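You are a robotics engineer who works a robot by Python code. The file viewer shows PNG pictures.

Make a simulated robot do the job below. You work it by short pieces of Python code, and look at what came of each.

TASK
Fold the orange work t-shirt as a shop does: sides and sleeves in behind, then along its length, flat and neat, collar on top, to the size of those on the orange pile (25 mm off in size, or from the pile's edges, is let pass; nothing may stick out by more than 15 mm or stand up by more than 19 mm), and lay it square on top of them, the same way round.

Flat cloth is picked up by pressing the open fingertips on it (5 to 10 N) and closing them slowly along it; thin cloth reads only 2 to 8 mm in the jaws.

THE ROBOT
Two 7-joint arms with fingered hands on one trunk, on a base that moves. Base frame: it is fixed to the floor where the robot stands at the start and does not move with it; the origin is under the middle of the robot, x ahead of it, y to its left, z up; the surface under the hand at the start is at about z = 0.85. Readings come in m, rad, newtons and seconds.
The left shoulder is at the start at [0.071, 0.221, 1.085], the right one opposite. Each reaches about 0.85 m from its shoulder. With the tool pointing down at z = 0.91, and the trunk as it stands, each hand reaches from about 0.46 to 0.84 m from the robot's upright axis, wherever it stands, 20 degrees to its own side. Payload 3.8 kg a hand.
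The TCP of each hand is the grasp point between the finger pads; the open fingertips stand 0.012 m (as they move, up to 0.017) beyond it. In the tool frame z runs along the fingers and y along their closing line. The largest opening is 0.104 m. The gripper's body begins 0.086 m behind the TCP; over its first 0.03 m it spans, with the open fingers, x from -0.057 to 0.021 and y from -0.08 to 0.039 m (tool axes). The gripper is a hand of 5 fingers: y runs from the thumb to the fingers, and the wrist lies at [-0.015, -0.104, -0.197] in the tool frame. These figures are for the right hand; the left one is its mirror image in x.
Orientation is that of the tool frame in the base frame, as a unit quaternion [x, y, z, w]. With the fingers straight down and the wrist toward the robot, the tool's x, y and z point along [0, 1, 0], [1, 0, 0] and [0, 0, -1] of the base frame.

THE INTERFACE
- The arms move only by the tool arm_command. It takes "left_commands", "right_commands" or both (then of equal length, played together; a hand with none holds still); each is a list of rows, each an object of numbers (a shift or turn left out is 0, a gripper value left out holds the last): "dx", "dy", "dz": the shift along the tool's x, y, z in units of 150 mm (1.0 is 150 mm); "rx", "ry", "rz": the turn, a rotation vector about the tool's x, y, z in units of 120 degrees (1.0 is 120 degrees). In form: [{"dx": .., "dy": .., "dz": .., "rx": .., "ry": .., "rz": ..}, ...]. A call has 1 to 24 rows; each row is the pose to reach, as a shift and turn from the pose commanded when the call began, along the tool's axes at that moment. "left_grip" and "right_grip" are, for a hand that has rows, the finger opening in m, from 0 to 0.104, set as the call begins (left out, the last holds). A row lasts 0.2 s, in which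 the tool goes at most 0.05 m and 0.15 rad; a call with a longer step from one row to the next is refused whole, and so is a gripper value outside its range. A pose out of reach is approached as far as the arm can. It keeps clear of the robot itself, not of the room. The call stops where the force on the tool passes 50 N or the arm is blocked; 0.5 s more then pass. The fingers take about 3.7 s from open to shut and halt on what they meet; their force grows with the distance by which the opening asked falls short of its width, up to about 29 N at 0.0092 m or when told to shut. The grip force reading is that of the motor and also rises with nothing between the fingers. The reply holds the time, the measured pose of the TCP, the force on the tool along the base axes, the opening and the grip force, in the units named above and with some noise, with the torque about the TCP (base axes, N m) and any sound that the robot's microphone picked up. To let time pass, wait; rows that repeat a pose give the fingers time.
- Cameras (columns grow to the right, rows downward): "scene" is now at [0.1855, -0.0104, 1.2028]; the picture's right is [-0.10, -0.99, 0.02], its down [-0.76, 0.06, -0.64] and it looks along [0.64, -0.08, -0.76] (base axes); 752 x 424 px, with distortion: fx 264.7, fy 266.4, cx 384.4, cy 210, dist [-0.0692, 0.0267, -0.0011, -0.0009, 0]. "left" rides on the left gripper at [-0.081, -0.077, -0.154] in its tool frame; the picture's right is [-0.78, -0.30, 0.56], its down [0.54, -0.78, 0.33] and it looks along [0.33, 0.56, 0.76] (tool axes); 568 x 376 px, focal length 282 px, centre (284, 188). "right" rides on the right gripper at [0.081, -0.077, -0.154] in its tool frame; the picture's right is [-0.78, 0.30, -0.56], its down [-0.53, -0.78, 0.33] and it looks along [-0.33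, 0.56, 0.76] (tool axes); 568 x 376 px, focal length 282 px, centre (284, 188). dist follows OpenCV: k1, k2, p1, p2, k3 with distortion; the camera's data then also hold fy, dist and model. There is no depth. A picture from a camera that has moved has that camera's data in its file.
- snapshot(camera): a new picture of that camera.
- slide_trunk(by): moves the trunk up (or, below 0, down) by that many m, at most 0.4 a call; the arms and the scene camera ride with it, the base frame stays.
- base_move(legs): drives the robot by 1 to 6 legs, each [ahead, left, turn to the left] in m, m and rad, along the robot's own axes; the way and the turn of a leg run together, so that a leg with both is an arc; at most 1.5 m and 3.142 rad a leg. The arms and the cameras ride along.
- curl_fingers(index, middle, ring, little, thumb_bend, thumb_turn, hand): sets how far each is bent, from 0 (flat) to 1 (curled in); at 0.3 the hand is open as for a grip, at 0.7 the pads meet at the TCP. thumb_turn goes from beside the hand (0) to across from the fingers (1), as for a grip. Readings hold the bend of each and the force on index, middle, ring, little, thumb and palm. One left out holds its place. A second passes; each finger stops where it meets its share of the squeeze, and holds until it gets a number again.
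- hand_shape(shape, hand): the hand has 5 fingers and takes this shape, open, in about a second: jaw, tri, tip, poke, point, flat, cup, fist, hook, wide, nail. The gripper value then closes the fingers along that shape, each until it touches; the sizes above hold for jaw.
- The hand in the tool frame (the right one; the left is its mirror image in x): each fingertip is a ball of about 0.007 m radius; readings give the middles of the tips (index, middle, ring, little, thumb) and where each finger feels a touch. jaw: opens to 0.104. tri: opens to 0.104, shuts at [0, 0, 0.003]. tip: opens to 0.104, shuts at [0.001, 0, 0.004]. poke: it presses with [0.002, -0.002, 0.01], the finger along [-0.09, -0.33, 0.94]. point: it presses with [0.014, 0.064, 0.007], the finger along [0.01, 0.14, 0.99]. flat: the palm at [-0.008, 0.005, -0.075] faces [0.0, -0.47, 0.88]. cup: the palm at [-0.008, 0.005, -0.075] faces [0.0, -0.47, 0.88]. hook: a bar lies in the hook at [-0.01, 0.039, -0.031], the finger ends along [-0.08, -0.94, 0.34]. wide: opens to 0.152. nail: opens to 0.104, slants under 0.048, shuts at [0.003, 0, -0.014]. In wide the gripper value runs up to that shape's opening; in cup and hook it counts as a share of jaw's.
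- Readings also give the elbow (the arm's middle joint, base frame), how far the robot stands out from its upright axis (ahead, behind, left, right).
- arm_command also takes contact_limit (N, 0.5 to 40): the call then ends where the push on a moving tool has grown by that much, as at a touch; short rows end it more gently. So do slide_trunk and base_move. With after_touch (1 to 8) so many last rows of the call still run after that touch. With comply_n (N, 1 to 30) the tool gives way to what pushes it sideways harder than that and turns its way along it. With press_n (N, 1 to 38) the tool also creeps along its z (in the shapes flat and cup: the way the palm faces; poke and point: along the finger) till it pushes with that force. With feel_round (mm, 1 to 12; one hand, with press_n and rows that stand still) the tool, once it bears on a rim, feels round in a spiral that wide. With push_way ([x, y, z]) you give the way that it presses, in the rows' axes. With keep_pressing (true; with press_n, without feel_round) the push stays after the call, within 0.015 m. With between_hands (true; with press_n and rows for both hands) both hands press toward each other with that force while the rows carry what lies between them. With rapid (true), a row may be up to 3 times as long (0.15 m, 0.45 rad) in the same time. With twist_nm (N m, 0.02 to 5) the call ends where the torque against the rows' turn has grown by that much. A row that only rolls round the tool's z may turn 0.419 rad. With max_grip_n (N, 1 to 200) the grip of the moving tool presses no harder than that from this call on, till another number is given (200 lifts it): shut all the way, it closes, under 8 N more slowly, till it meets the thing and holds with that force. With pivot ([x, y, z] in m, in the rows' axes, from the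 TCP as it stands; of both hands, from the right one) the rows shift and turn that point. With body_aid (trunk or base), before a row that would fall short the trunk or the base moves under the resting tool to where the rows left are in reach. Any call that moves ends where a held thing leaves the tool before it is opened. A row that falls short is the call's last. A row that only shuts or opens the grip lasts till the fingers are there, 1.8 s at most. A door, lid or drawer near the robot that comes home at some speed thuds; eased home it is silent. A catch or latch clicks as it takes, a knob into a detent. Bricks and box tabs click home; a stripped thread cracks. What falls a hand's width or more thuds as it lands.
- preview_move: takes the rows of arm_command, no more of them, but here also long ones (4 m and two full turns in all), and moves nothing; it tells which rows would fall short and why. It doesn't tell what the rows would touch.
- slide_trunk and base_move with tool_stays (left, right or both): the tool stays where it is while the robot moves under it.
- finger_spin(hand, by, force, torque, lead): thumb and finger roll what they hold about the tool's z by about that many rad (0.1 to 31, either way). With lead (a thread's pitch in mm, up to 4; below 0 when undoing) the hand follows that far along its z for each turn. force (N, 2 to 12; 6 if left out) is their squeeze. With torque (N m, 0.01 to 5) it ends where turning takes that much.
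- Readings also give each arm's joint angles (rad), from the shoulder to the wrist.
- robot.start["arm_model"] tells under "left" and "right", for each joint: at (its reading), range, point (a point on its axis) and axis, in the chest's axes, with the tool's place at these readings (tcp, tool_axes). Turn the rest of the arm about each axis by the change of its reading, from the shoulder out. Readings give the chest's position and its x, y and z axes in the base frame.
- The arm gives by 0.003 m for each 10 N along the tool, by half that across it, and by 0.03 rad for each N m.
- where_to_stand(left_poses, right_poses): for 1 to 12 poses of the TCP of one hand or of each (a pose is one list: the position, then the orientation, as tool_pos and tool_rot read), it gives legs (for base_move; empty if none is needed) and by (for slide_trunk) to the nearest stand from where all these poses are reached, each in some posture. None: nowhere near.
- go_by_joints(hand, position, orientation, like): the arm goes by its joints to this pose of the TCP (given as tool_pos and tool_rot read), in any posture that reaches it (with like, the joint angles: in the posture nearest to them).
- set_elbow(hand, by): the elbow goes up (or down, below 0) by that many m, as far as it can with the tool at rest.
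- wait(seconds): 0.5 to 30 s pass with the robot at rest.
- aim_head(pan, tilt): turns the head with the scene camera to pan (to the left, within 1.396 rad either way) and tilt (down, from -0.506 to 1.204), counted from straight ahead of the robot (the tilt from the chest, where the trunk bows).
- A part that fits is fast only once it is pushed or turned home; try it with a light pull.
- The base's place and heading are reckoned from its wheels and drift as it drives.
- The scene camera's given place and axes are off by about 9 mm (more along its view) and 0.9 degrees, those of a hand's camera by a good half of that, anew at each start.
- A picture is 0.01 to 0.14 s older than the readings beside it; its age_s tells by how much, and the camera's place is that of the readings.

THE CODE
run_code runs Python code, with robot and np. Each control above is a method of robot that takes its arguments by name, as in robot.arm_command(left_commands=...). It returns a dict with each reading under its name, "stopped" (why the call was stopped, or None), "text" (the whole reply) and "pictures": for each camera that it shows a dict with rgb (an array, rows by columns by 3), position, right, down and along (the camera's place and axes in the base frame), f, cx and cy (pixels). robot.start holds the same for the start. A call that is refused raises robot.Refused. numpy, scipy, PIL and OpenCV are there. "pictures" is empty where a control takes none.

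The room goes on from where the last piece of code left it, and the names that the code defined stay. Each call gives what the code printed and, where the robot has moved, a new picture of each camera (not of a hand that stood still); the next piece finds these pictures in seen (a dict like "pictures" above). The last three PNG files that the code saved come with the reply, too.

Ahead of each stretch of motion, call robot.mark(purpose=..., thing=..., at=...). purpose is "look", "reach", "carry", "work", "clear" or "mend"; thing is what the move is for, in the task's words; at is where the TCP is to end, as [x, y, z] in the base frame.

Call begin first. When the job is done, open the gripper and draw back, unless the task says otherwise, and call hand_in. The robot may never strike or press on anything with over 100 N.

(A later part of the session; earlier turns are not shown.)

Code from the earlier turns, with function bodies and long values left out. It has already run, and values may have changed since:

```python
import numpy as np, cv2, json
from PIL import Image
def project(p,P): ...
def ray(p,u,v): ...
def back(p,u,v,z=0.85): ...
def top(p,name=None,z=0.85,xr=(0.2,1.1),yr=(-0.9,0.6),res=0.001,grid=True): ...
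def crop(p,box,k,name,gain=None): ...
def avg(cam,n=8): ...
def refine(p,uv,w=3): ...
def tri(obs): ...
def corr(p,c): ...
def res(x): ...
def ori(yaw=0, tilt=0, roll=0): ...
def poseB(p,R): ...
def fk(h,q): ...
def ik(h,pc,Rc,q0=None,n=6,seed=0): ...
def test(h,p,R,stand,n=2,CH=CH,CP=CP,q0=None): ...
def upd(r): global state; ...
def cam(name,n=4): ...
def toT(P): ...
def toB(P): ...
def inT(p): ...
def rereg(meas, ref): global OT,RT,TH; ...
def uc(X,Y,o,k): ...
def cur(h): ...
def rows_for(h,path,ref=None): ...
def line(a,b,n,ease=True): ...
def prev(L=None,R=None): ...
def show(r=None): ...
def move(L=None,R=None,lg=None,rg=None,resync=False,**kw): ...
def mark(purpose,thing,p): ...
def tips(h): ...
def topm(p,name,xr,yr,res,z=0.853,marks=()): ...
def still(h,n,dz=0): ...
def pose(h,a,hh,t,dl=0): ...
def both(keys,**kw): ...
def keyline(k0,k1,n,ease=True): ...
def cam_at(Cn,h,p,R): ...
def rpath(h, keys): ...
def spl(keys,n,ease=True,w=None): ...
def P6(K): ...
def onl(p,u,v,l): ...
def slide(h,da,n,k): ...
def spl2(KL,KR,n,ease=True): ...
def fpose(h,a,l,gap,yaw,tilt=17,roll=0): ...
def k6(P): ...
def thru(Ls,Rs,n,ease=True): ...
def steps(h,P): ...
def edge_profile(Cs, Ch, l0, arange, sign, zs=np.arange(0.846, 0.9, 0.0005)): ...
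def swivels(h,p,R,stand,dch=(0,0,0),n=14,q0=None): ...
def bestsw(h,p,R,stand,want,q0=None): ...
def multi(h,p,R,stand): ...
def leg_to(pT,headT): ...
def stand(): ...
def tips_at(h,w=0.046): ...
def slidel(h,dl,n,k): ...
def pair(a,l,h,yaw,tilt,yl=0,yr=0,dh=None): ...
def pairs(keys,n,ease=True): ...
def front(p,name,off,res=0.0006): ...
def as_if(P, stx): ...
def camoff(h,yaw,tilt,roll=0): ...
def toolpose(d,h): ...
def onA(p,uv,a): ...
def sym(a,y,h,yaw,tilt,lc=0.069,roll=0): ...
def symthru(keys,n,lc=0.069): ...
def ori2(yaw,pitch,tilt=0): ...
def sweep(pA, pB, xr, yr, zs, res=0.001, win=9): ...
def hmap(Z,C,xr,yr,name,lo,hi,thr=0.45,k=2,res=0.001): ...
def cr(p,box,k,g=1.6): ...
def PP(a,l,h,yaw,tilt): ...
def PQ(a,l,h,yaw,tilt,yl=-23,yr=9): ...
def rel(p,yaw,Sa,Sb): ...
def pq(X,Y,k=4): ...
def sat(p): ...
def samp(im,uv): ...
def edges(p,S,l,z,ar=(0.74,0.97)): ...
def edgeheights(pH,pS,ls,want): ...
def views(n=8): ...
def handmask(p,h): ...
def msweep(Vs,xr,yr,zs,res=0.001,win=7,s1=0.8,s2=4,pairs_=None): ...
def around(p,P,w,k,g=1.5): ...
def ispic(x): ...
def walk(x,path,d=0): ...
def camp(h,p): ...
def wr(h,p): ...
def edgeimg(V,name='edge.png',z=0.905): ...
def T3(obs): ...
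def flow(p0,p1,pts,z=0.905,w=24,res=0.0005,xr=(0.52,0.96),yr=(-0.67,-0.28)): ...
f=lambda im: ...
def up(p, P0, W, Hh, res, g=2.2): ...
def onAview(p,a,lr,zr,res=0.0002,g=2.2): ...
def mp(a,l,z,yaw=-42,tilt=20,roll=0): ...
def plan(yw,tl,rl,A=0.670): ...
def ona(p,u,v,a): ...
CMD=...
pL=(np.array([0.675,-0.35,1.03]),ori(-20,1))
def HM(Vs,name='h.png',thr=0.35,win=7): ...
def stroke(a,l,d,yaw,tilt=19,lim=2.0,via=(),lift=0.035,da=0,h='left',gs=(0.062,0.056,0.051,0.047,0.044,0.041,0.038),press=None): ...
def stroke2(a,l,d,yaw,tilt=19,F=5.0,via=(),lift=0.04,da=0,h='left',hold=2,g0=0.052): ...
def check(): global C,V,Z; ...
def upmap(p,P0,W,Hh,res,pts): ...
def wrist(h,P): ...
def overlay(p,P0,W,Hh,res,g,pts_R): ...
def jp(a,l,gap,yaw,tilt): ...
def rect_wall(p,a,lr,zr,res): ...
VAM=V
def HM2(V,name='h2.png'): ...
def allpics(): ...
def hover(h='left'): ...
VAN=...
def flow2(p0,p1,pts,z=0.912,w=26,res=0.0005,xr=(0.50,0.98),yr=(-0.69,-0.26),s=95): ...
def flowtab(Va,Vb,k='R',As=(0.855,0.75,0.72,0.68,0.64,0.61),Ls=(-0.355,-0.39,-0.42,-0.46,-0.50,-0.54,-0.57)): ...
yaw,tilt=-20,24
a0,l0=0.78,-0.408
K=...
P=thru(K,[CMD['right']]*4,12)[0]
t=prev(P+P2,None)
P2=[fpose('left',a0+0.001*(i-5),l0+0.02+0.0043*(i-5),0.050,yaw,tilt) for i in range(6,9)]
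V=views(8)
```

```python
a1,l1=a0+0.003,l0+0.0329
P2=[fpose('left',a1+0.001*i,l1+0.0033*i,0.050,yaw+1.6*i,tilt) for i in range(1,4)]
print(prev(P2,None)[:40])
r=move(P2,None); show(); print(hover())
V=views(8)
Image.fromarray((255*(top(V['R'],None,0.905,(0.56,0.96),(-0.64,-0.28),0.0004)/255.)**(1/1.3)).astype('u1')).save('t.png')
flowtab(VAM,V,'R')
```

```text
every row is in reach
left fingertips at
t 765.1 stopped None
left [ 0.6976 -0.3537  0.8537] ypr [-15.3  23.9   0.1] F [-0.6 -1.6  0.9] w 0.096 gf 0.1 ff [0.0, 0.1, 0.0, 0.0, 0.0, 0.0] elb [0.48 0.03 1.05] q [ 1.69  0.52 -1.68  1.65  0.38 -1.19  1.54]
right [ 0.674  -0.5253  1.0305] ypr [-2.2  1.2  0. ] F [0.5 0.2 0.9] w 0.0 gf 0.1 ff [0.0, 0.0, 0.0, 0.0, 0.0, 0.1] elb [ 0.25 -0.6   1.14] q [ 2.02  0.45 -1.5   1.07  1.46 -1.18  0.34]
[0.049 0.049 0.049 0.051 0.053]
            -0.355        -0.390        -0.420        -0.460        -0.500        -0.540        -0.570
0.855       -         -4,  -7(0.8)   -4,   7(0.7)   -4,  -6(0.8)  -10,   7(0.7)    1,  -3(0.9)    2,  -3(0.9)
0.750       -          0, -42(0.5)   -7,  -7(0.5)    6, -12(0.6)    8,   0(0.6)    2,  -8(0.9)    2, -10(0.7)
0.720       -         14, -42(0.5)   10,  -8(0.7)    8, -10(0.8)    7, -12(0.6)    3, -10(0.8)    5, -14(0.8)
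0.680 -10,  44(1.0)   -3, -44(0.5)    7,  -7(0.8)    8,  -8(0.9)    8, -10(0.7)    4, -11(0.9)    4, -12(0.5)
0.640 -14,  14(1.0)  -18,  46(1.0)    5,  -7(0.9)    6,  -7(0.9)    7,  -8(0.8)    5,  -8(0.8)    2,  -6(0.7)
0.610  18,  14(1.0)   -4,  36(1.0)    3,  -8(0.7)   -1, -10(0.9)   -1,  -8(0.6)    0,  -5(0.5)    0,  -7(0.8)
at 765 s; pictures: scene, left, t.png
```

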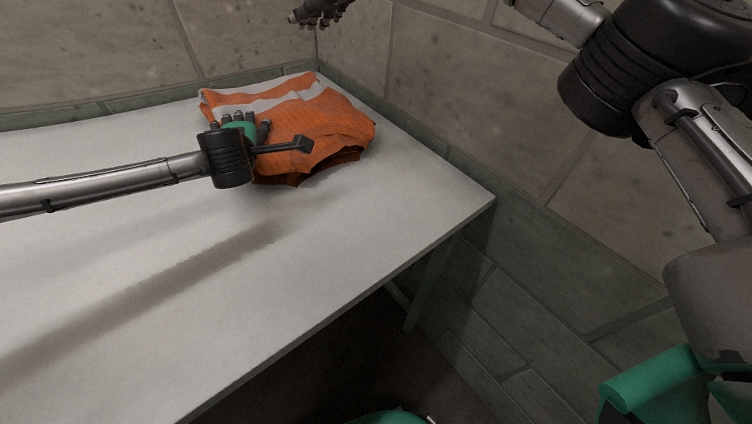

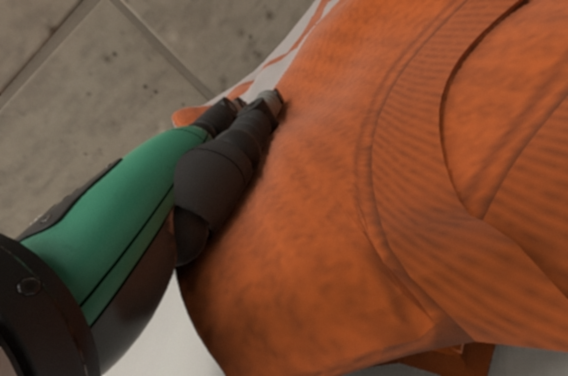

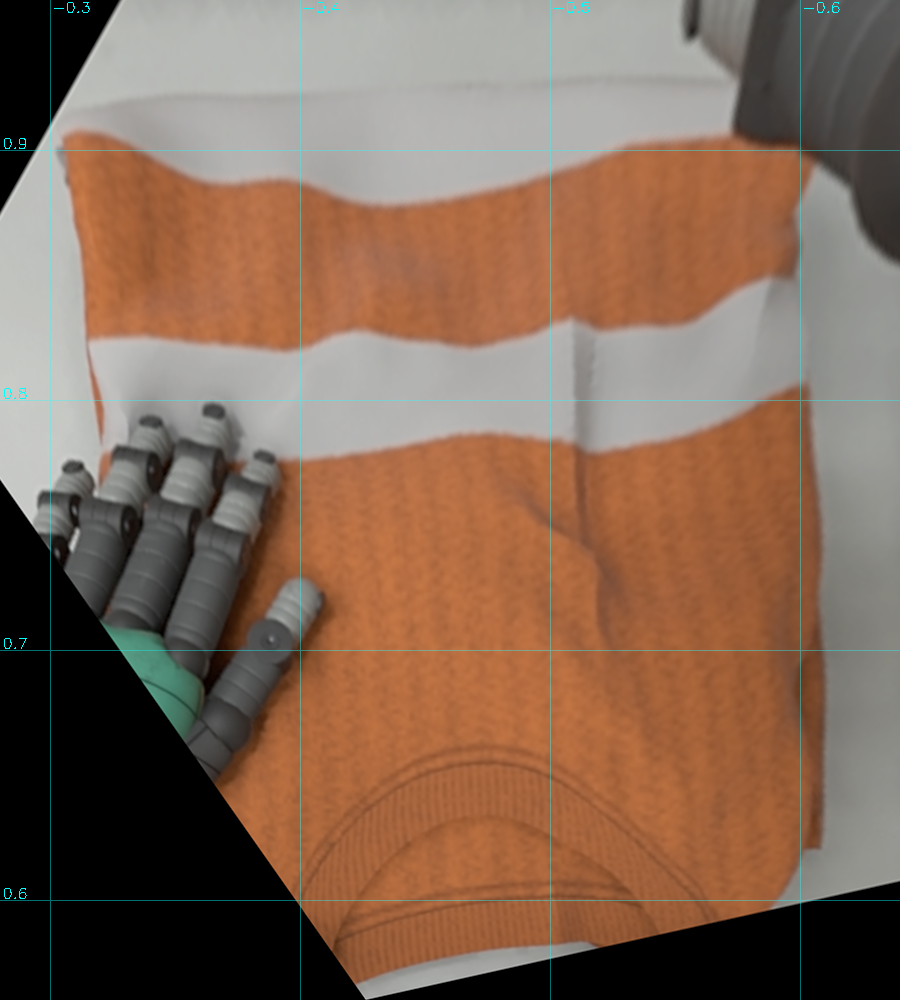

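```python
p0,R_=CMD['left']
r=move([(p0+np.array(d),R_) for d in ([-0.002,0.002,0],[-0.005,0.004,0],[-0.005,0.005,0.004],[-0.005,0.005,0.014])],None)
p0,R_=CMD['left']
K=[(p0+[-0.004,0,0.04],ori(-16,20)),(np.array([0.675,-0.35,0.965]),ori(-19,10)),pL]
P=thru(K,[CMD['right']]*3,9)[0]
mark('look','orange work t-shirt on the pile',pL[0])
r=move(P,None); show()
check(); VAO=V; Zc,C1,Z2,C2=HM2(V,'h.png')
```

```text
t 769.0 stopped None
left [ 0.6757 -0.35    1.0283] ypr [-20.    0.7  -0.2] F [-0.2 -0.7 -0.5] w 0.096 gf 0.0 ff [0.1, 0.0, 0.0, 0.0, 0.0, 0.0] elb [0.47 0.   1.14] q [ 1.99  0.43 -1.43  1.37  1.17 -1.43  0.94]
right [ 0.6743 -0.5252  1.0303] ypr [-2.2  1.2  0. ] F [0.4 0.5 1. ] w 0.0 gf 0.0 ff [0.0, 0.0, 0.0, 0.0, 0.0, 0.0] elb [ 0.25 -0.6   1.14] q [ 2.02  0.45 -1.5   1.07  1.46 -1.18  0.34]
0.38 [35. 58. 65. 71. 78. 81.]
bias [  0.3   8.  -30.   20. ]
at 769 s; pictures: scene, left, t.png, s.png, h.png
```

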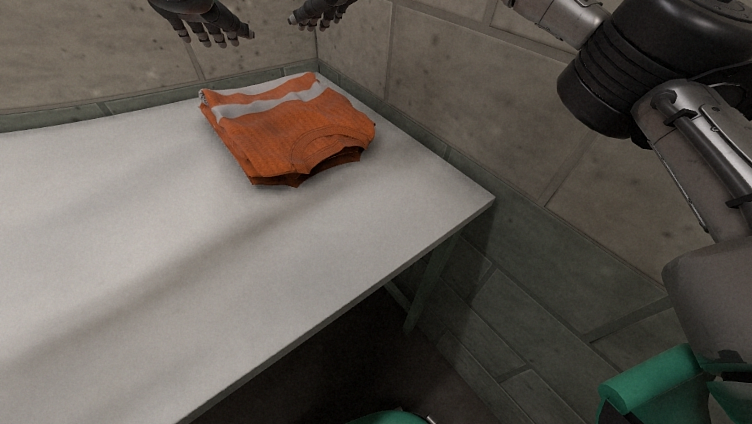

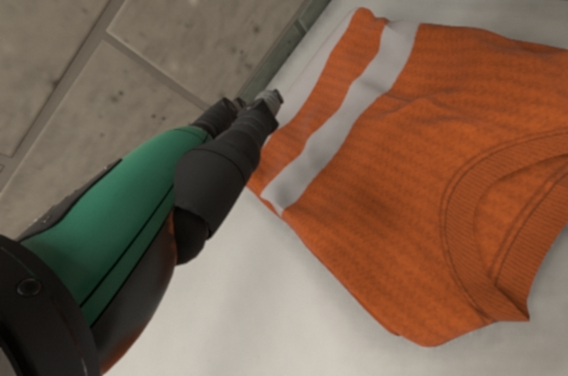

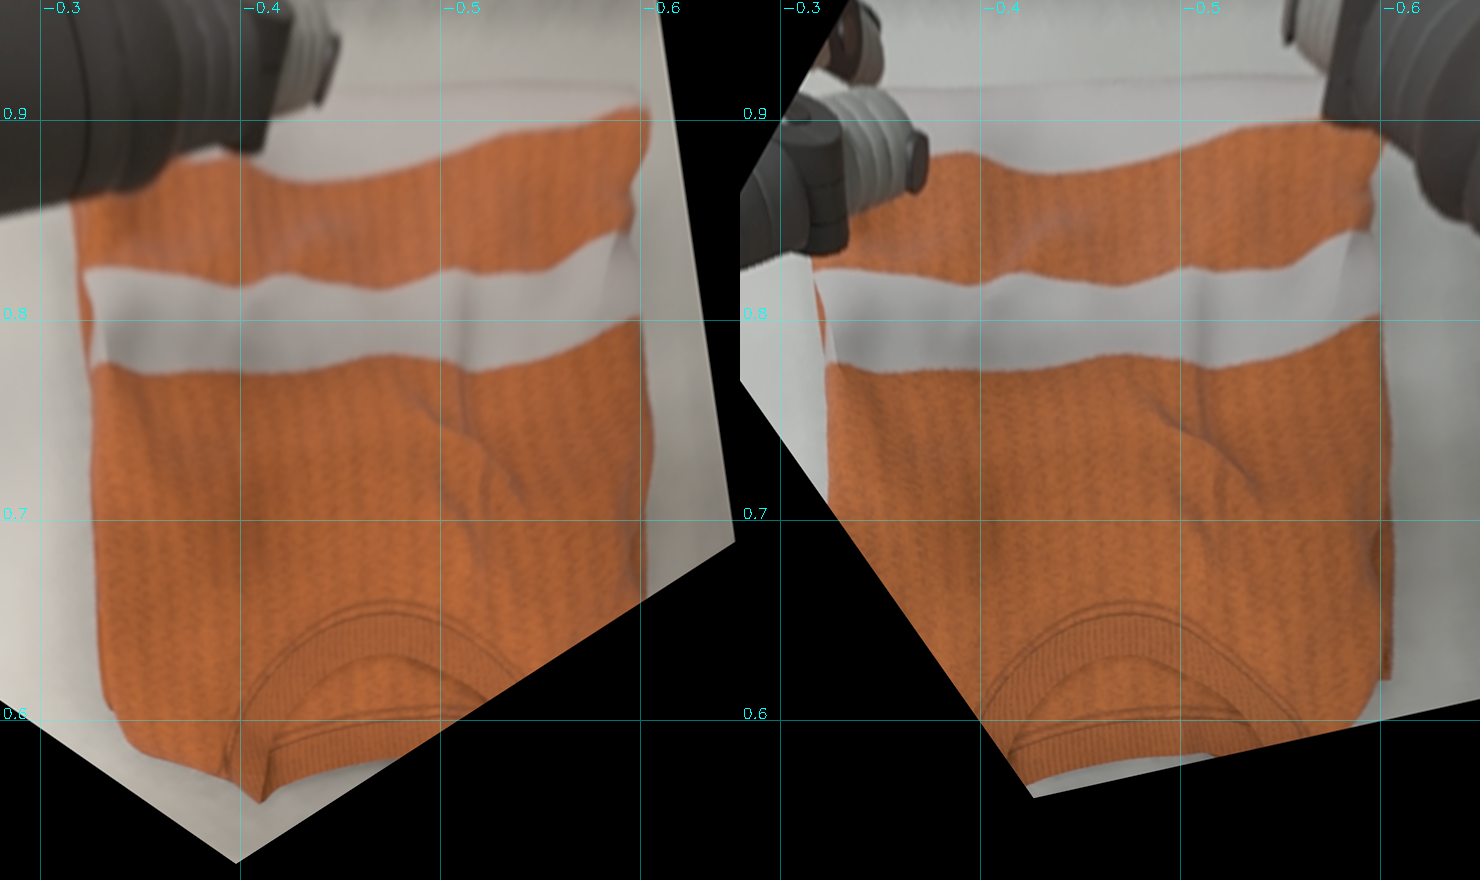

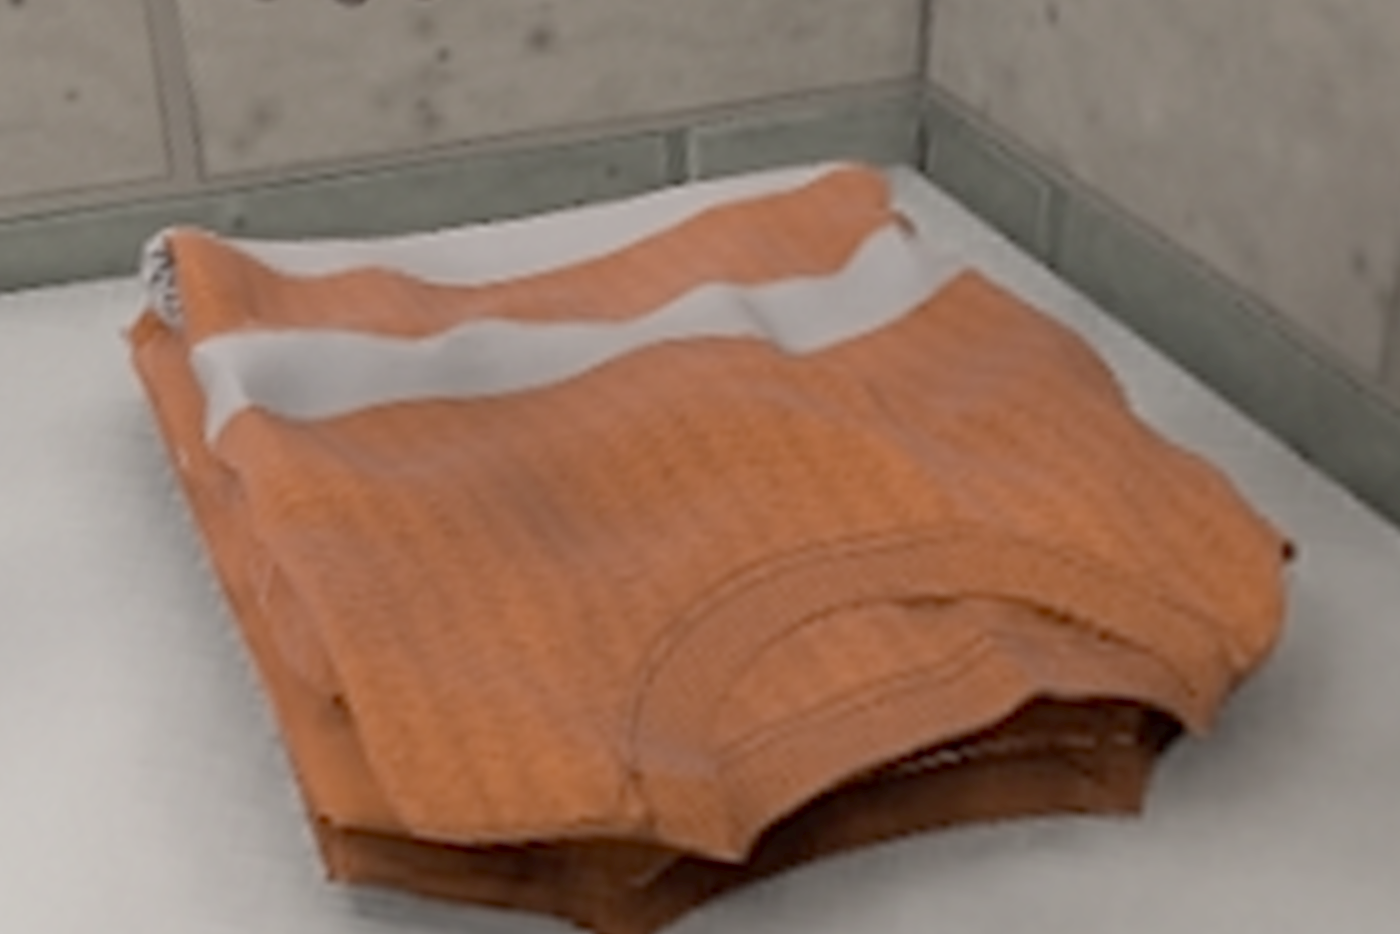

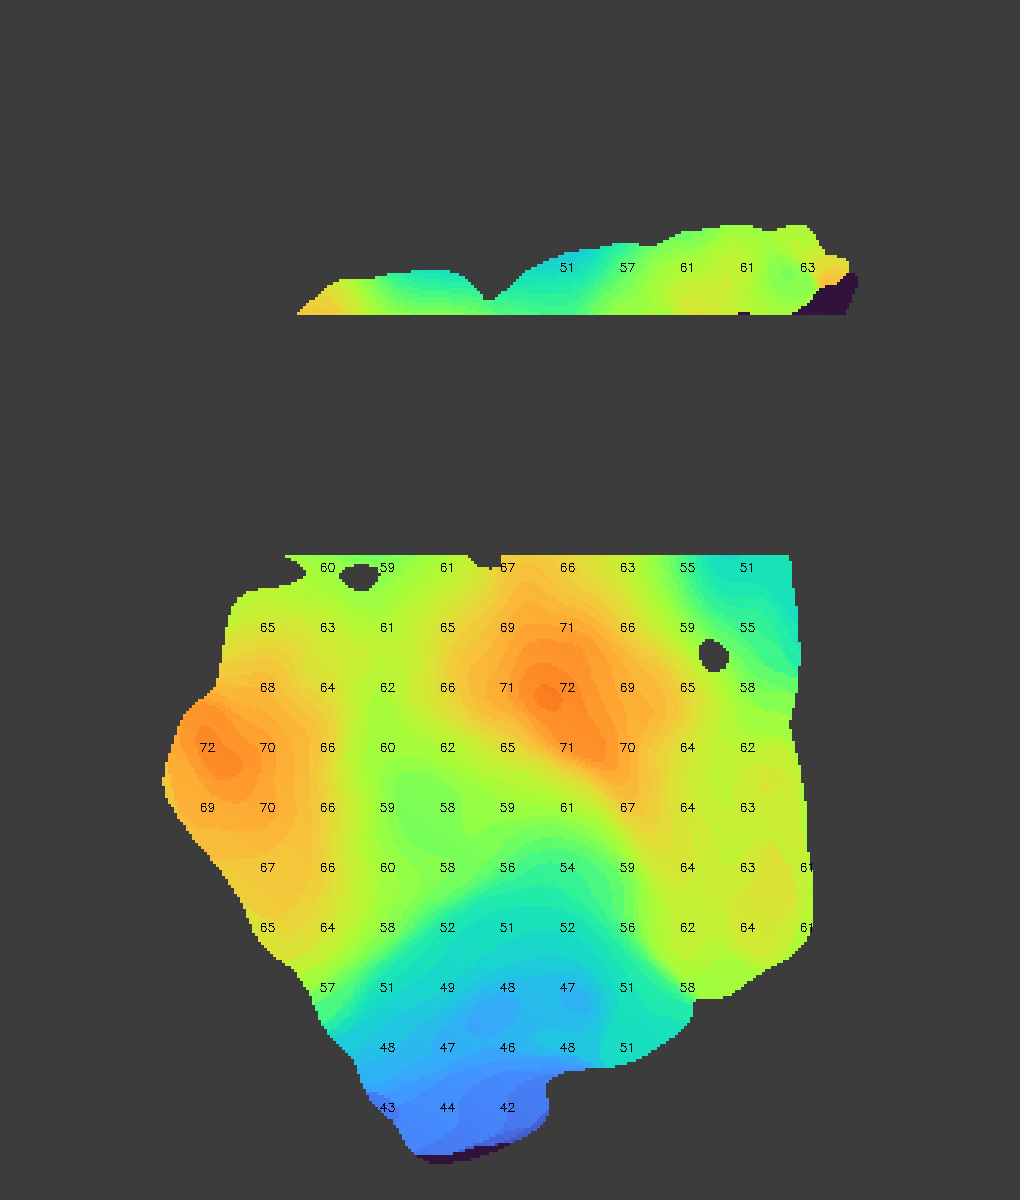

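```python
def upray(p,P0,W,Hh,res,px):
    f=np.array(P0)-p['position']; d=np.linalg.norm(f); f/=d; rt=np.cross(f,[0,0,1]); rt/=np.linalg.norm(rt); u=np.cross(rt,f)
    X=np.array(P0)+(px[0]*res-W/2)*rt+(Hh/2-px[1]*res)*u; v=X-p['position']; return p['position'],v/np.linalg.norm(v)
def topray(p,a,l,z): v=np.array([a,l,z])-p['position']; return p['position'],v/np.linalg.norm(v)
def inter(rays):
    A=sum(np.eye(3)-np.outer(v,v) for c,v in rays); b=sum((np.eye(3)-np.outer(v,v))@c for c,v in rays); X=np.linalg.solve(A,b)
    return X.round(4),[round(float(np.linalg.norm(np.cross(X-c,v))*1000),1) for c,v in rays]
# stripe edges: orange/white boundaries, S against R, solved along each boundary
def bounds(p,z,xr,yr,res=0.0005):
    im=top(p,None,z,xr,yr,res,False).astype('f4'); s_=(im[...,0]-im[...,2])/(im.sum(2)+1); return cv2.GaussianBlur(s_,(0,0),1.2)
def stripe_heights(V,k='R'):
    xr=(0.72,0.96); yr=(-0.62,-0.29); res=0.0005
    sR=bounds(V[k],0.91,xr,yr); out={}
    for l in np.arange(-0.33,-0.60,-0.01):
        col=sR[:,int((yr[1]-l)/res)]; aa=xr[1]-np.arange(len(col))*res; o=col>0.14
        tr=[(aa[i],o[i]) for i in range(len(col)-1) if o[i]!=o[i+1]][::-1]   # near to far; o[i]=far side orange
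        row=[]
        for a,faror in tr[:3]:
            c,v=topray(V[k],a,l,0.91); zs=np.arange(0.888,0.94,0.0005); X=c+v*((zs-c[2])/v[2])[:,None]
            uv,_=project(V['S'],X); im=V['S']['rgb'].astype('f4'); s_=(im[...,0]-im[...,2])/(im.sum(2)+1)
            g=cv2.remap(s_,uv[None,:,0].astype('f4'),uv[None,:,1].astype('f4'),cv2.INTER_LINEAR)[0]>0.15
            cand=[zs[i] for i in range(len(zs)-1) if g[i]!=g[i+1] and g[i+1]==faror]
            row.append(f'{a:.3f}:'+'/'.join(f'{(z-0.85)*1000:.0f}' for z in cand))
        print(f'{l:.2f}','  '.join(row))
V=views(16); stripe_heights(V,'R')
P0=(0.71,-0.46,0.905)
print('far-left',inter([upray(VAO['S'],P0,0.42,0.28,0.0003,(185,232)),topray(VAO['R'],0.907,-0.313,0.905)]))
print('far-right',inter([upray(VAO['S'],P0,0.42,0.28,0.0003,(855,163)),topray(VAO['L'],0.907,-0.595,0.91),topray(VAO['R'],0.90,-0.585,0.91)]))
print('right stripe near',inter([upray(VAO['S'],P0,0.42,0.28,0.0003,(966,268)),topray(VAO['L'],0.803,-0.597,0.91),topray(VAO['R'],0.803,-0.597,0.91)]))
print('right stripe far',inter([upray(VAO['S'],P0,0.42,0.28,0.0003,(893,218)),topray(VAO['L'],0.845,-0.588,0.91),topray(VAO['R'],0.845,-0.587,0.91)]))
print('left stripe near',inter([upray(VAO['S'],P0,0.42,0.28,0.0003,(250,405)),topray(VAO['L'],0.779,-0.331,0.91),topray(VAO['R'],0.779,-0.327,0.91)]))
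```

```text
-0.33 0.779:58  0.826:71  0.839:
-0.34 0.776:66  0.825:72  0.857:38
-0.35 0.774:60  0.824:71  0.861:82
-0.36 0.774:58  0.823:70  0.865:74
-0.37 0.775:59  0.822:68  0.870:68
-0.38 0.776:59  0.820:65  0.883:58
-0.39 0.776:59  0.818:62  0.884:58
-0.40 0.775:57  0.818:58  0.883:59
-0.41 0.775:56  0.822:57  0.879:55
-0.42 0.776:54  0.824:60  0.875:49
-0.43 0.776:54  0.823:59  0.874:46
-0.44 0.778:55  0.821:56  0.874:43
-0.45 0.780:58  0.819:54  0.875:42
-0.46 0.783:60  0.818:53  0.876:42
-0.47 0.783:62  0.817:51  0.878:43
-0.48 0.783:63  0.819:50  0.880:44
-0.49 0.782:63  0.823:52  0.882:45
-0.50 0.781:61  0.826:56  0.886:47
-0.51 0.778:58  0.826:59  0.889:49
-0.52 0.777:49  0.824:55  0.893:51
-0.53 0.778:49  0.825:54  0.896:55
-0.54 0.780:50  0.825:55  0.898:58
-0.55 0.782:51  0.826:52  0.899:59
-0.56 0.786:53  0.831:51  0.900:59
-0.57 0.790:56  0.838:57  0.902:58
-0.58 0.795:58  0.843:63  0.901:65
-0.59 0.800:61  0.844:64  0.900:71
far-left (array([ 0.8647, -0.3323,  0.9412]), [2.3, 2.3])
far-right (array([ 0.8847, -0.583 ,  0.9247]), [5.6, 2.5, 5.0])
right stripe near (array([ 0.8011, -0.5952,  0.9124]), [0.3, 0.2, 0.3])
right stripe far (array([ 0.8354, -0.5816,  0.9201]), [0.5, 0.7, 0.4])
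left stripe near (array([ 0.7695, -0.3345,  0.9216]), [3.3, 0.7, 2.6])
at 769 s; pictures: none, as the robot has not moved
```

```python
ims=[]
for k in ('VAB','V1','VW','VU','VS','VT','VX','VAF','VAI'):
    p_=globals()[k]['L']
    im=onAview(p_,0.885,(-0.42,-0.26),(0.87,0.97),0.0003,1.8); cv2.putText(im,k+str(p_['position'].round(2)),(60,50),0,0.5,(255,255,0),1); ims.append(im)
Image.fromarray(np.vstack([np.hstack(ims[i:i+3]) for i in (0,3,6)])).save('c.png')
ims=[]
for k in ('VAL','VAM','VAO'):
    p_=globals()[k]['S']
    im=onAview(p_,0.885,(-0.40,-0.28),(0.87,0.96),0.00022,1.5); cv2.putText(im,k,(60,50),0,0.5,(255,255,0),1); ims.append(im)
a_=np.hstack(ims); ims=[]
for k in ('VAH','VAI','VAK'):
    p_=globals()[k]['R']
    im=onAview(p_,0.885,(-0.40,-0.28),(0.87,0.96),0.00022,1.5); cv2.putText(im,k+' R',(60,50),0,0.5,(255,255,0),1); ims.append(im)
Image.fromarray(np.vstack([a_,np.hstack(ims)])).save('d.png')
```

```text
at 769 s; pictures: c.png, d.png
```

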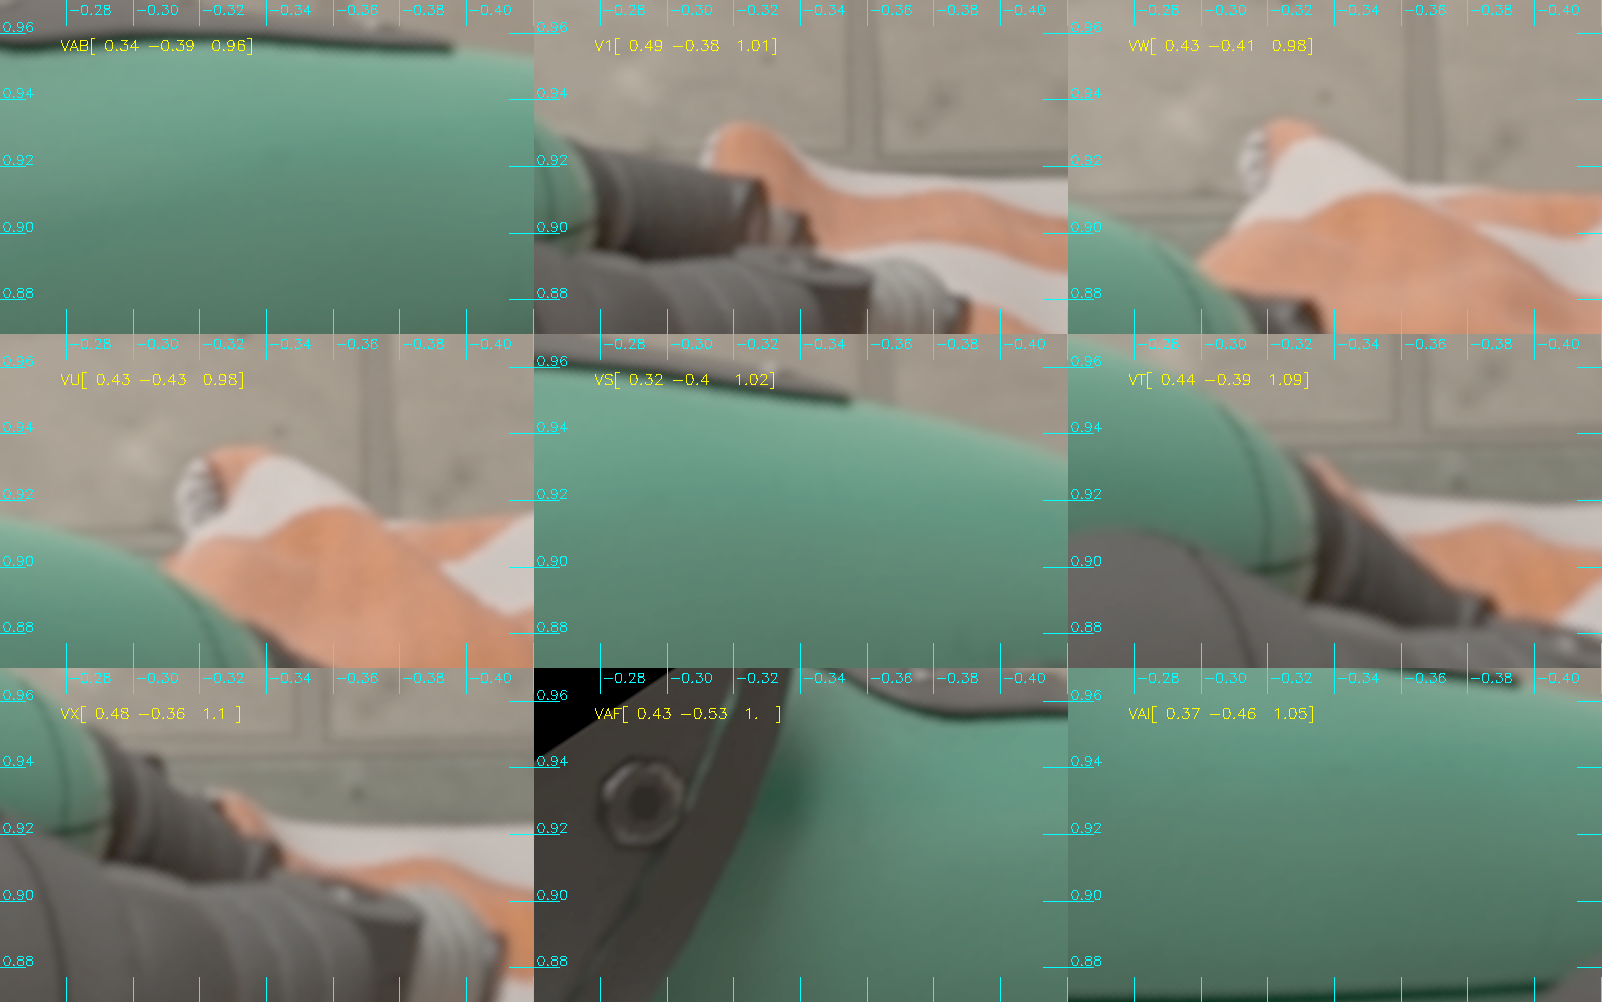

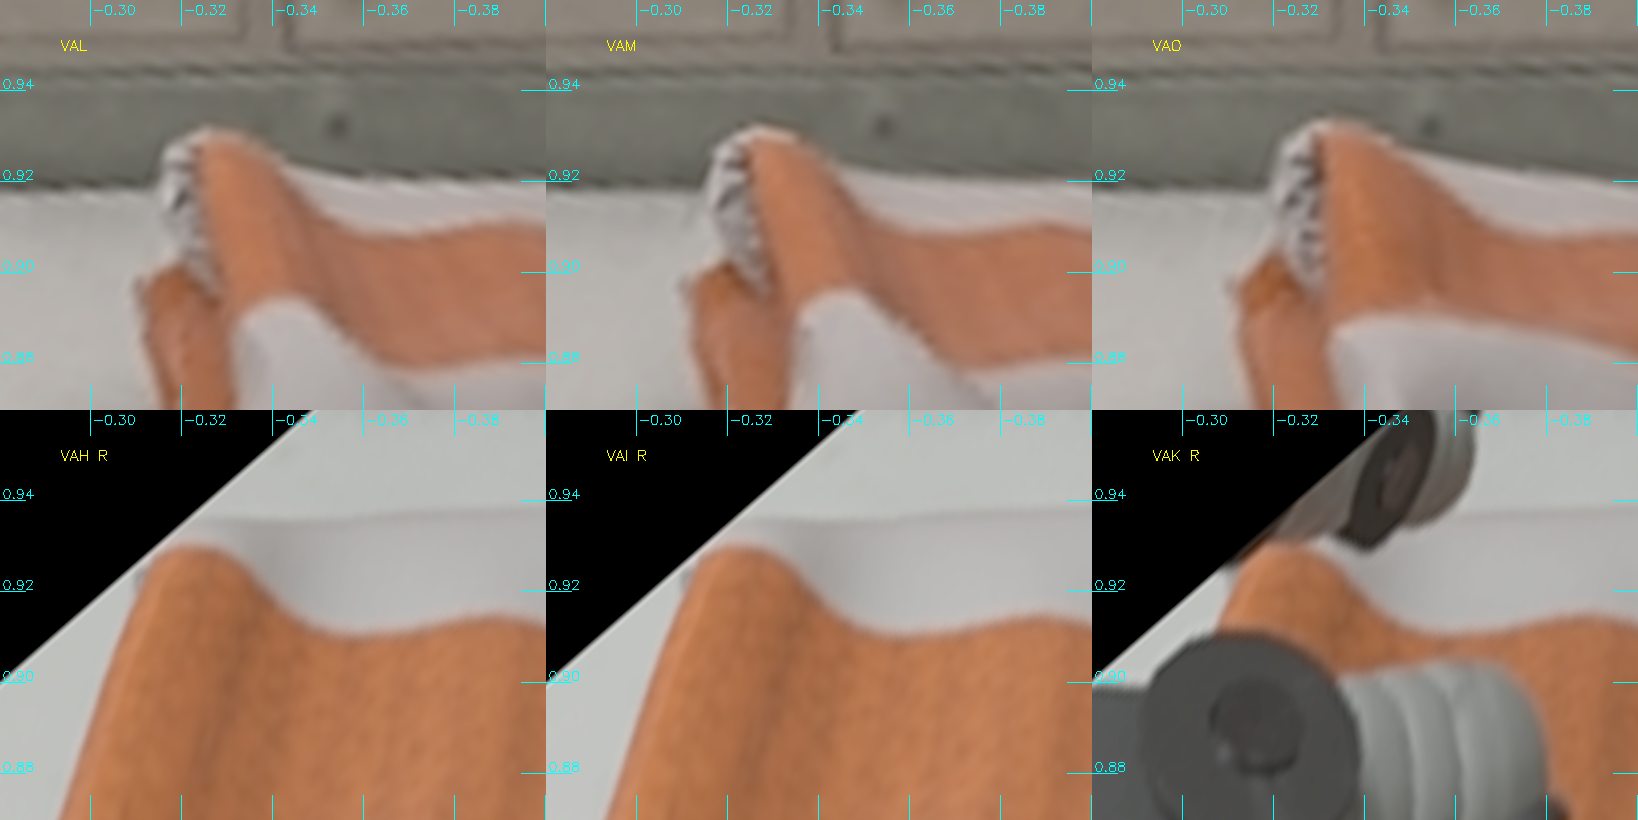

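```python
yaw,tilt=-15,23
a0,l0=0.888,-0.352
K=[fpose('left',0.83,-0.36,0.15,-18,10),fpose('left',a0-0.004,l0,0.105,yaw,tilt-2),fpose('left',a0-0.002,l0,0.078,yaw,tilt),fpose('left',a0,l0,0.060,yaw,tilt)]
P=thru(K,[CMD['right']]*4,13)[0]
P2=[fpose('left',a0+0.001,l0,0.055,yaw,tilt)]+[fpose('left',a0+0.002+0.004*i,l0+0.0015*i,0.052,yaw,tilt) for i in range(0,5)]
t=prev(P+P2,None); print(t[:100],[ (np.linalg.norm(camp('left',a_)-camp('right',CMD['right'])).round(3)) for a_ in P][:6])
```

```text
every row is in reach
left fingertips at the last pose, as now bent (base frame): [[0.702, -0.657, 0 [np.float64(0.05), np.float64(0.054), np.float64(0.062), np.float64(0.073), np.float64(0.087), np.float64(0.103)]
at 769 s; pictures: scene
```

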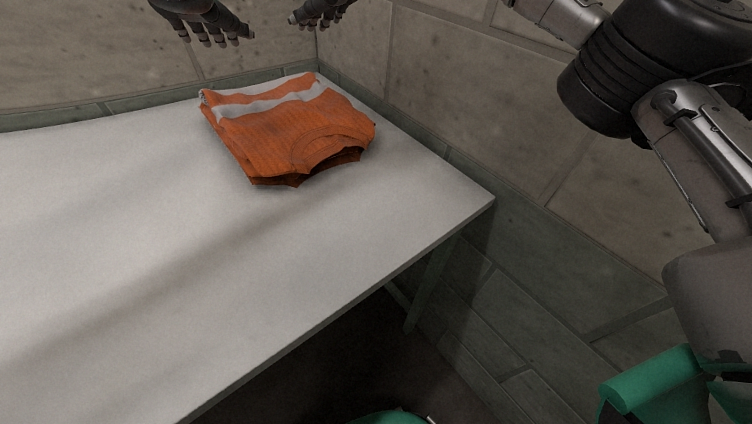

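```python
mark('work','orange work t-shirt: flatten far-left corner',P2[-1][0])
r=move(P+P2,None); show(); print(hover())
V=views(8)
Image.fromarray((255*(top(V['R'],None,0.905,(0.56,0.96),(-0.64,-0.28),0.0004)/255.)**(1/1.3)).astype('u1')).save('t.png')
flowtab(VAO,V,'R')
```

```text
t 773.3 stopped None
left [ 0.8166 -0.3338  0.8563] ypr [-15.3  23.    0.2] F [-0.8 -0.7  0.4] w 0.096 gf 0.1 ff [0.0, 0.0, 0.1, 0.1, 0.1, 0.1] elb [0.48 0.   1.04] q [ 1.67  0.43 -1.62  1.17  0.51 -0.87  1.28]
right [ 0.6741 -0.5252  1.0306] ypr [-2.2  1.2  0. ] F [-0.1  0.4  0.6] w 0.0 gf 0.1 ff [0.0, 0.0, 0.0, 0.0, 0.0, 0.1] elb [ 0.25 -0.6   1.14] q [ 2.02  0.45 -1.5   1.07  1.46 -1.18  0.34]
[0.051 0.049 0.052 0.053 0.055]
            -0.355        -0.390        -0.420        -0.460        -0.500        -0.540        -0.570
0.855       -          6, -22(0.5)    7,   2(0.7)    4,   2(0.8)   -1,   2(0.9)    0,   0(0.9)    1,   0(1.0)
0.750   4, -38(0.6)    4,   1(0.9)    4,   1(0.9)    2,   1(0.9)    2,   2(1.0)    0,   0(1.0)    0,   0(1.0)
0.720   2,   0(0.9)    1,   1(0.9)    2,   1(0.9)    1,   1(1.0)    1,   1(1.0)    1,   0(0.9)    0,   0(0.9)
0.680  18,  13(0.9)   12, -23(0.7)    0,   1(0.9)    0,   0(1.0)    0,   0(0.9)    1,   0(0.9)    0,   0(1.0)
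0.640  10,  31(1.0)    0,   0(1.0)    0,   0(1.0)    0,   0(1.0)    0,   0(1.0)    0,   0(1.0)    0,   0(1.0)
0.610  18,  14(1.0)    8,  44(1.0)    0,   0(1.0)    0,   0(1.0)    0,   0(1.0)    0,   0(1.0)    0,   0(1.0)
at 773 s; pictures: scene, left, t.png
```

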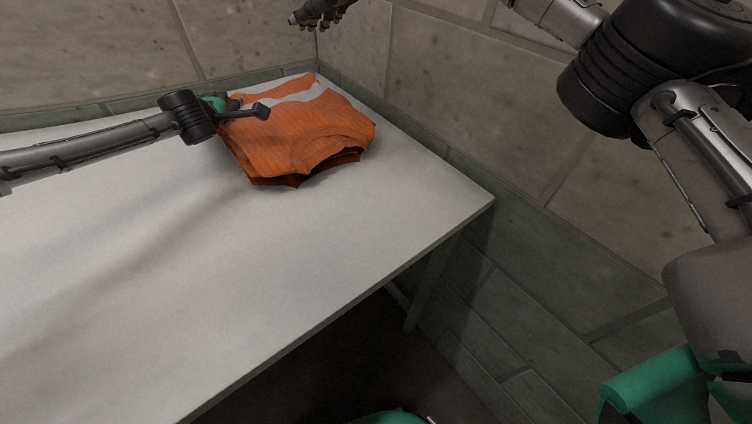

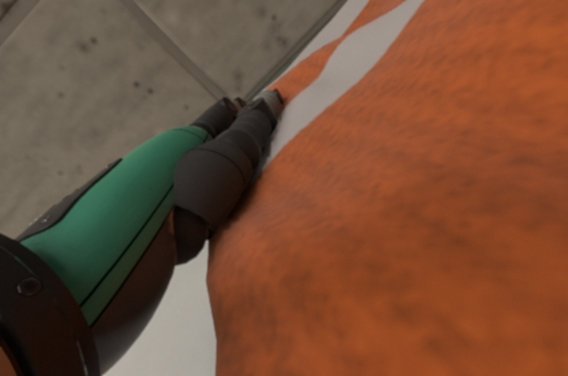

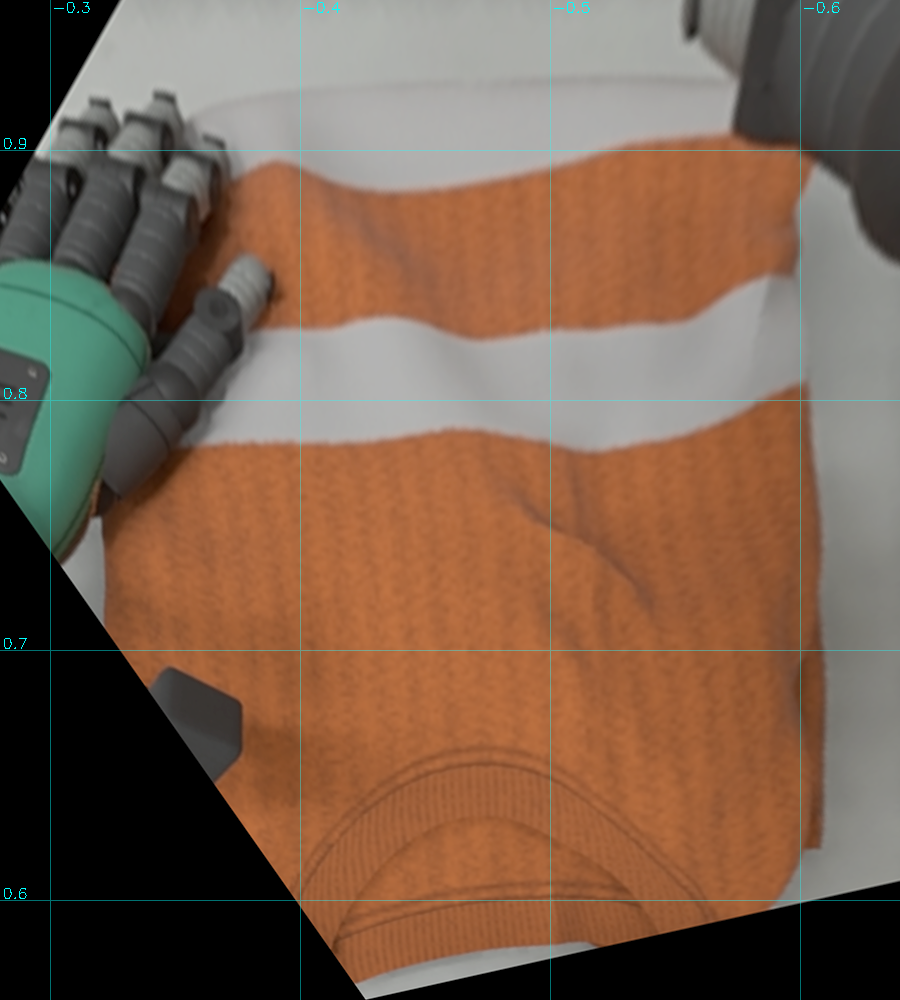

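```python
p0,R_=CMD['left']
K=[(p0+[0,0,0.012],R_),(p0+[-0.004,0,0.04],R_),fpose('left',0.80,-0.325,0.108,-15,19)]
P=thru(K,[CMD['right']]*3,9)[0]
mark('clear','orange work t-shirt',P[-1][0])
r=move(P,None); show()
def corner(V,name='c.png'):
    ims=[]
    for k in 'LRS':
        im=onAview(V[k],0.885,(-0.42,-0.28),(0.87,0.96),0.00025,1.6); ims.append(im)
    Image.fromarray(np.hstack(ims)).save(name)
V=views(8); corner(V); print(V['L']['position'])
Image.fromarray((255*(top(V['R'],None,0.905,(0.56,0.96),(-0.64,-0.28),0.0004)/255.)**(1/1.3)).astype('u1')).save('t.png')
```

```text
t 775.7 stopped None
left [ 0.707  -0.3116  0.9196] ypr [-15.1  19.3  -0. ] F [-0.1 -0.6 -0.5] w 0.096 gf 0.0 ff [0.0, 0.0, 0.0, 0.0, 0.0, 0.0] elb [0.47 0.06 1.08] q [ 1.81  0.65 -1.6   1.72  0.63 -1.21  1.35]
right [ 0.6742 -0.525   1.0305] ypr [-2.2  1.2  0. ] F [0.3 0.4 0.7] w 0.0 gf 0.0 ff [0.0, 0.0, 0.0, 0.0, 0.1, 0.0] elb [ 0.25 -0.6   1.14] q [ 2.02  0.45 -1.5   1.07  1.46 -1.18  0.34]
[ 0.56777181 -0.35602902  1.03540645]
at 776 s; pictures: scene, left, c.png, t.png
```

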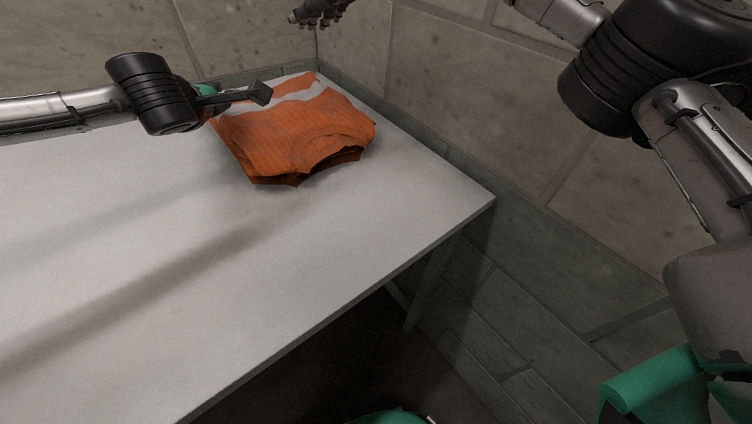

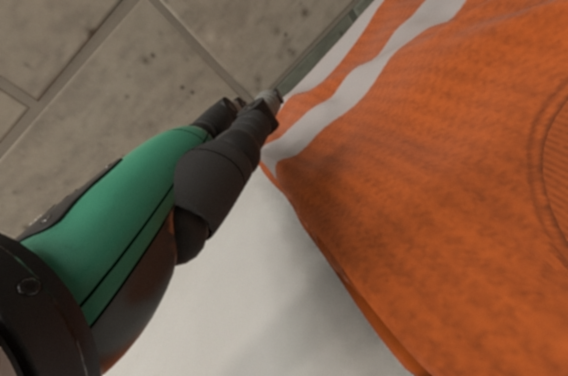

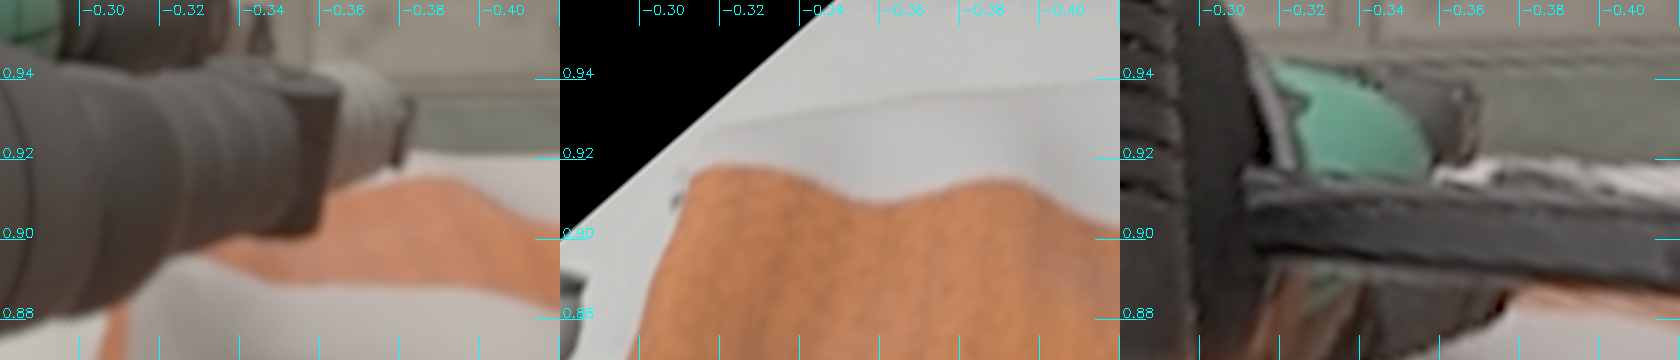

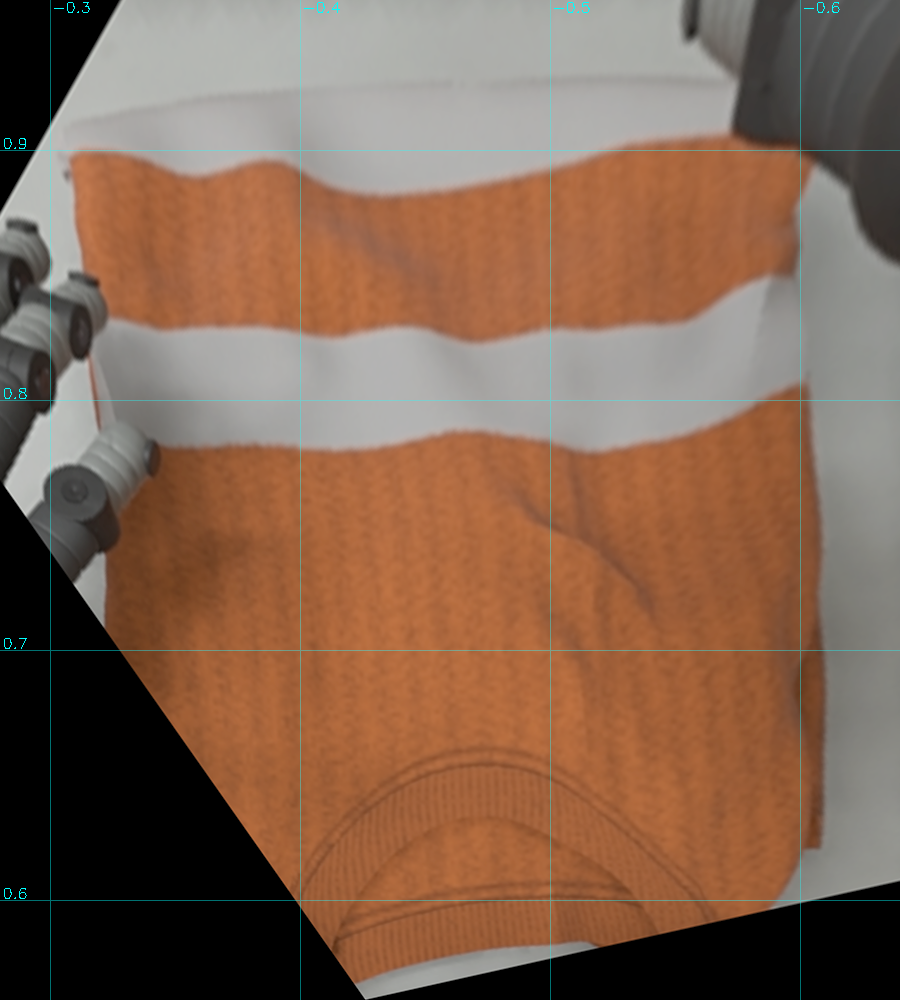

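```python
K=[(np.array([0.69,-0.325,0.975]),ori(-18,9)),pL]
P=thru(K,[CMD['right']]*2,7)[0]
mark('look','orange work t-shirt on the pile',pL[0])
r=move(P,None); show()
VAP0=V
check(); VAP=V; Zc,C1,Z2,C2=HM2(V,'h.png')
stripe_heights({'R':VAP0['R'],'S':V['S']})
ims=[onAview(V[k],0.885,(-0.62,-0.29),(0.87,0.95),0.00025,1.6) for k in 'SL']+[onAview(VAP0['R'],0.885,(-0.62,-0.29),(0.87,0.95),0.00025,1.6)]
Image.fromarray(np.vstack(ims)).save('c.png')
```

```text
t 777.6 stopped None
left [ 0.6754 -0.3505  1.0281] ypr [-20.2   0.5  -0.1] F [ 0.1 -0.7 -0.2] w 0.096 gf 0.0 ff [0.1, 0.0, 0.0, 0.0, 0.0, 0.1] elb [0.47 0.   1.14] q [ 1.99  0.42 -1.43  1.36  1.18 -1.43  0.93]
right [ 0.6741 -0.5252  1.0305] ypr [-2.2  1.2  0. ] F [0.4 0.3 0.6] w 0.0 gf 0.0 ff [0.0, 0.1, 0.1, 0.0, 0.0, 0.0] elb [ 0.25 -0.6   1.14] q [ 2.02  0.45 -1.5   1.07  1.46 -1.18  0.34]
0.38 [31. 56. 64. 72. 78. 81.]
bias [  0.3   7.  -40.   20. ]
-0.33 0.757:83  0.829:68  0.894:68
-0.34 0.768:73  0.826:67  0.891:66
-0.35 0.778:62  0.824:64  0.887:63
-0.36 0.778:59  0.825:61  0.885:58
-0.37 0.779:59  0.825:61  0.887:55
-0.38 0.779:60  0.825:60  0.890:55
-0.39 0.779:60  0.825:60  0.891:58
-0.40 0.778:59  0.823:59  0.887:58
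-0.41 0.777:56  0.821:55  0.882:53
-0.42 0.777:55  0.823:51  0.879:47
-0.43 0.778:55  0.825:52  0.877:45
-0.44 0.780:56  0.825:56  0.877:43
-0.45 0.782:58  0.825:57  0.878:43
-0.46 0.784:60  0.821:55  0.879:44
-0.47 0.784:63  0.819:50  0.881:44
-0.48 0.783:63  0.821:50  0.883:46
-0.49 0.782:61  0.823:51  0.885:47
-0.50 0.780:59  0.825:55  0.888:49
-0.51 0.777:54  0.825:55  0.891:50
-0.52 0.777:49  0.825:53  0.894:52
-0.53 0.779:49  0.826:53  0.897:55
-0.54 0.780:50  0.827:54  0.898:58
-0.55 0.783:51  0.827:52  0.899:58
-0.56 0.786:53  0.831:51  0.900:59
-0.57 0.790:56  0.839:57  0.902:58
-0.58 0.796:58  0.844:63  0.900:65
-0.59 0.800:61  0.845:63  0.900:72
at 778 s; pictures: scene, left, s.png, h.png, c.png
```

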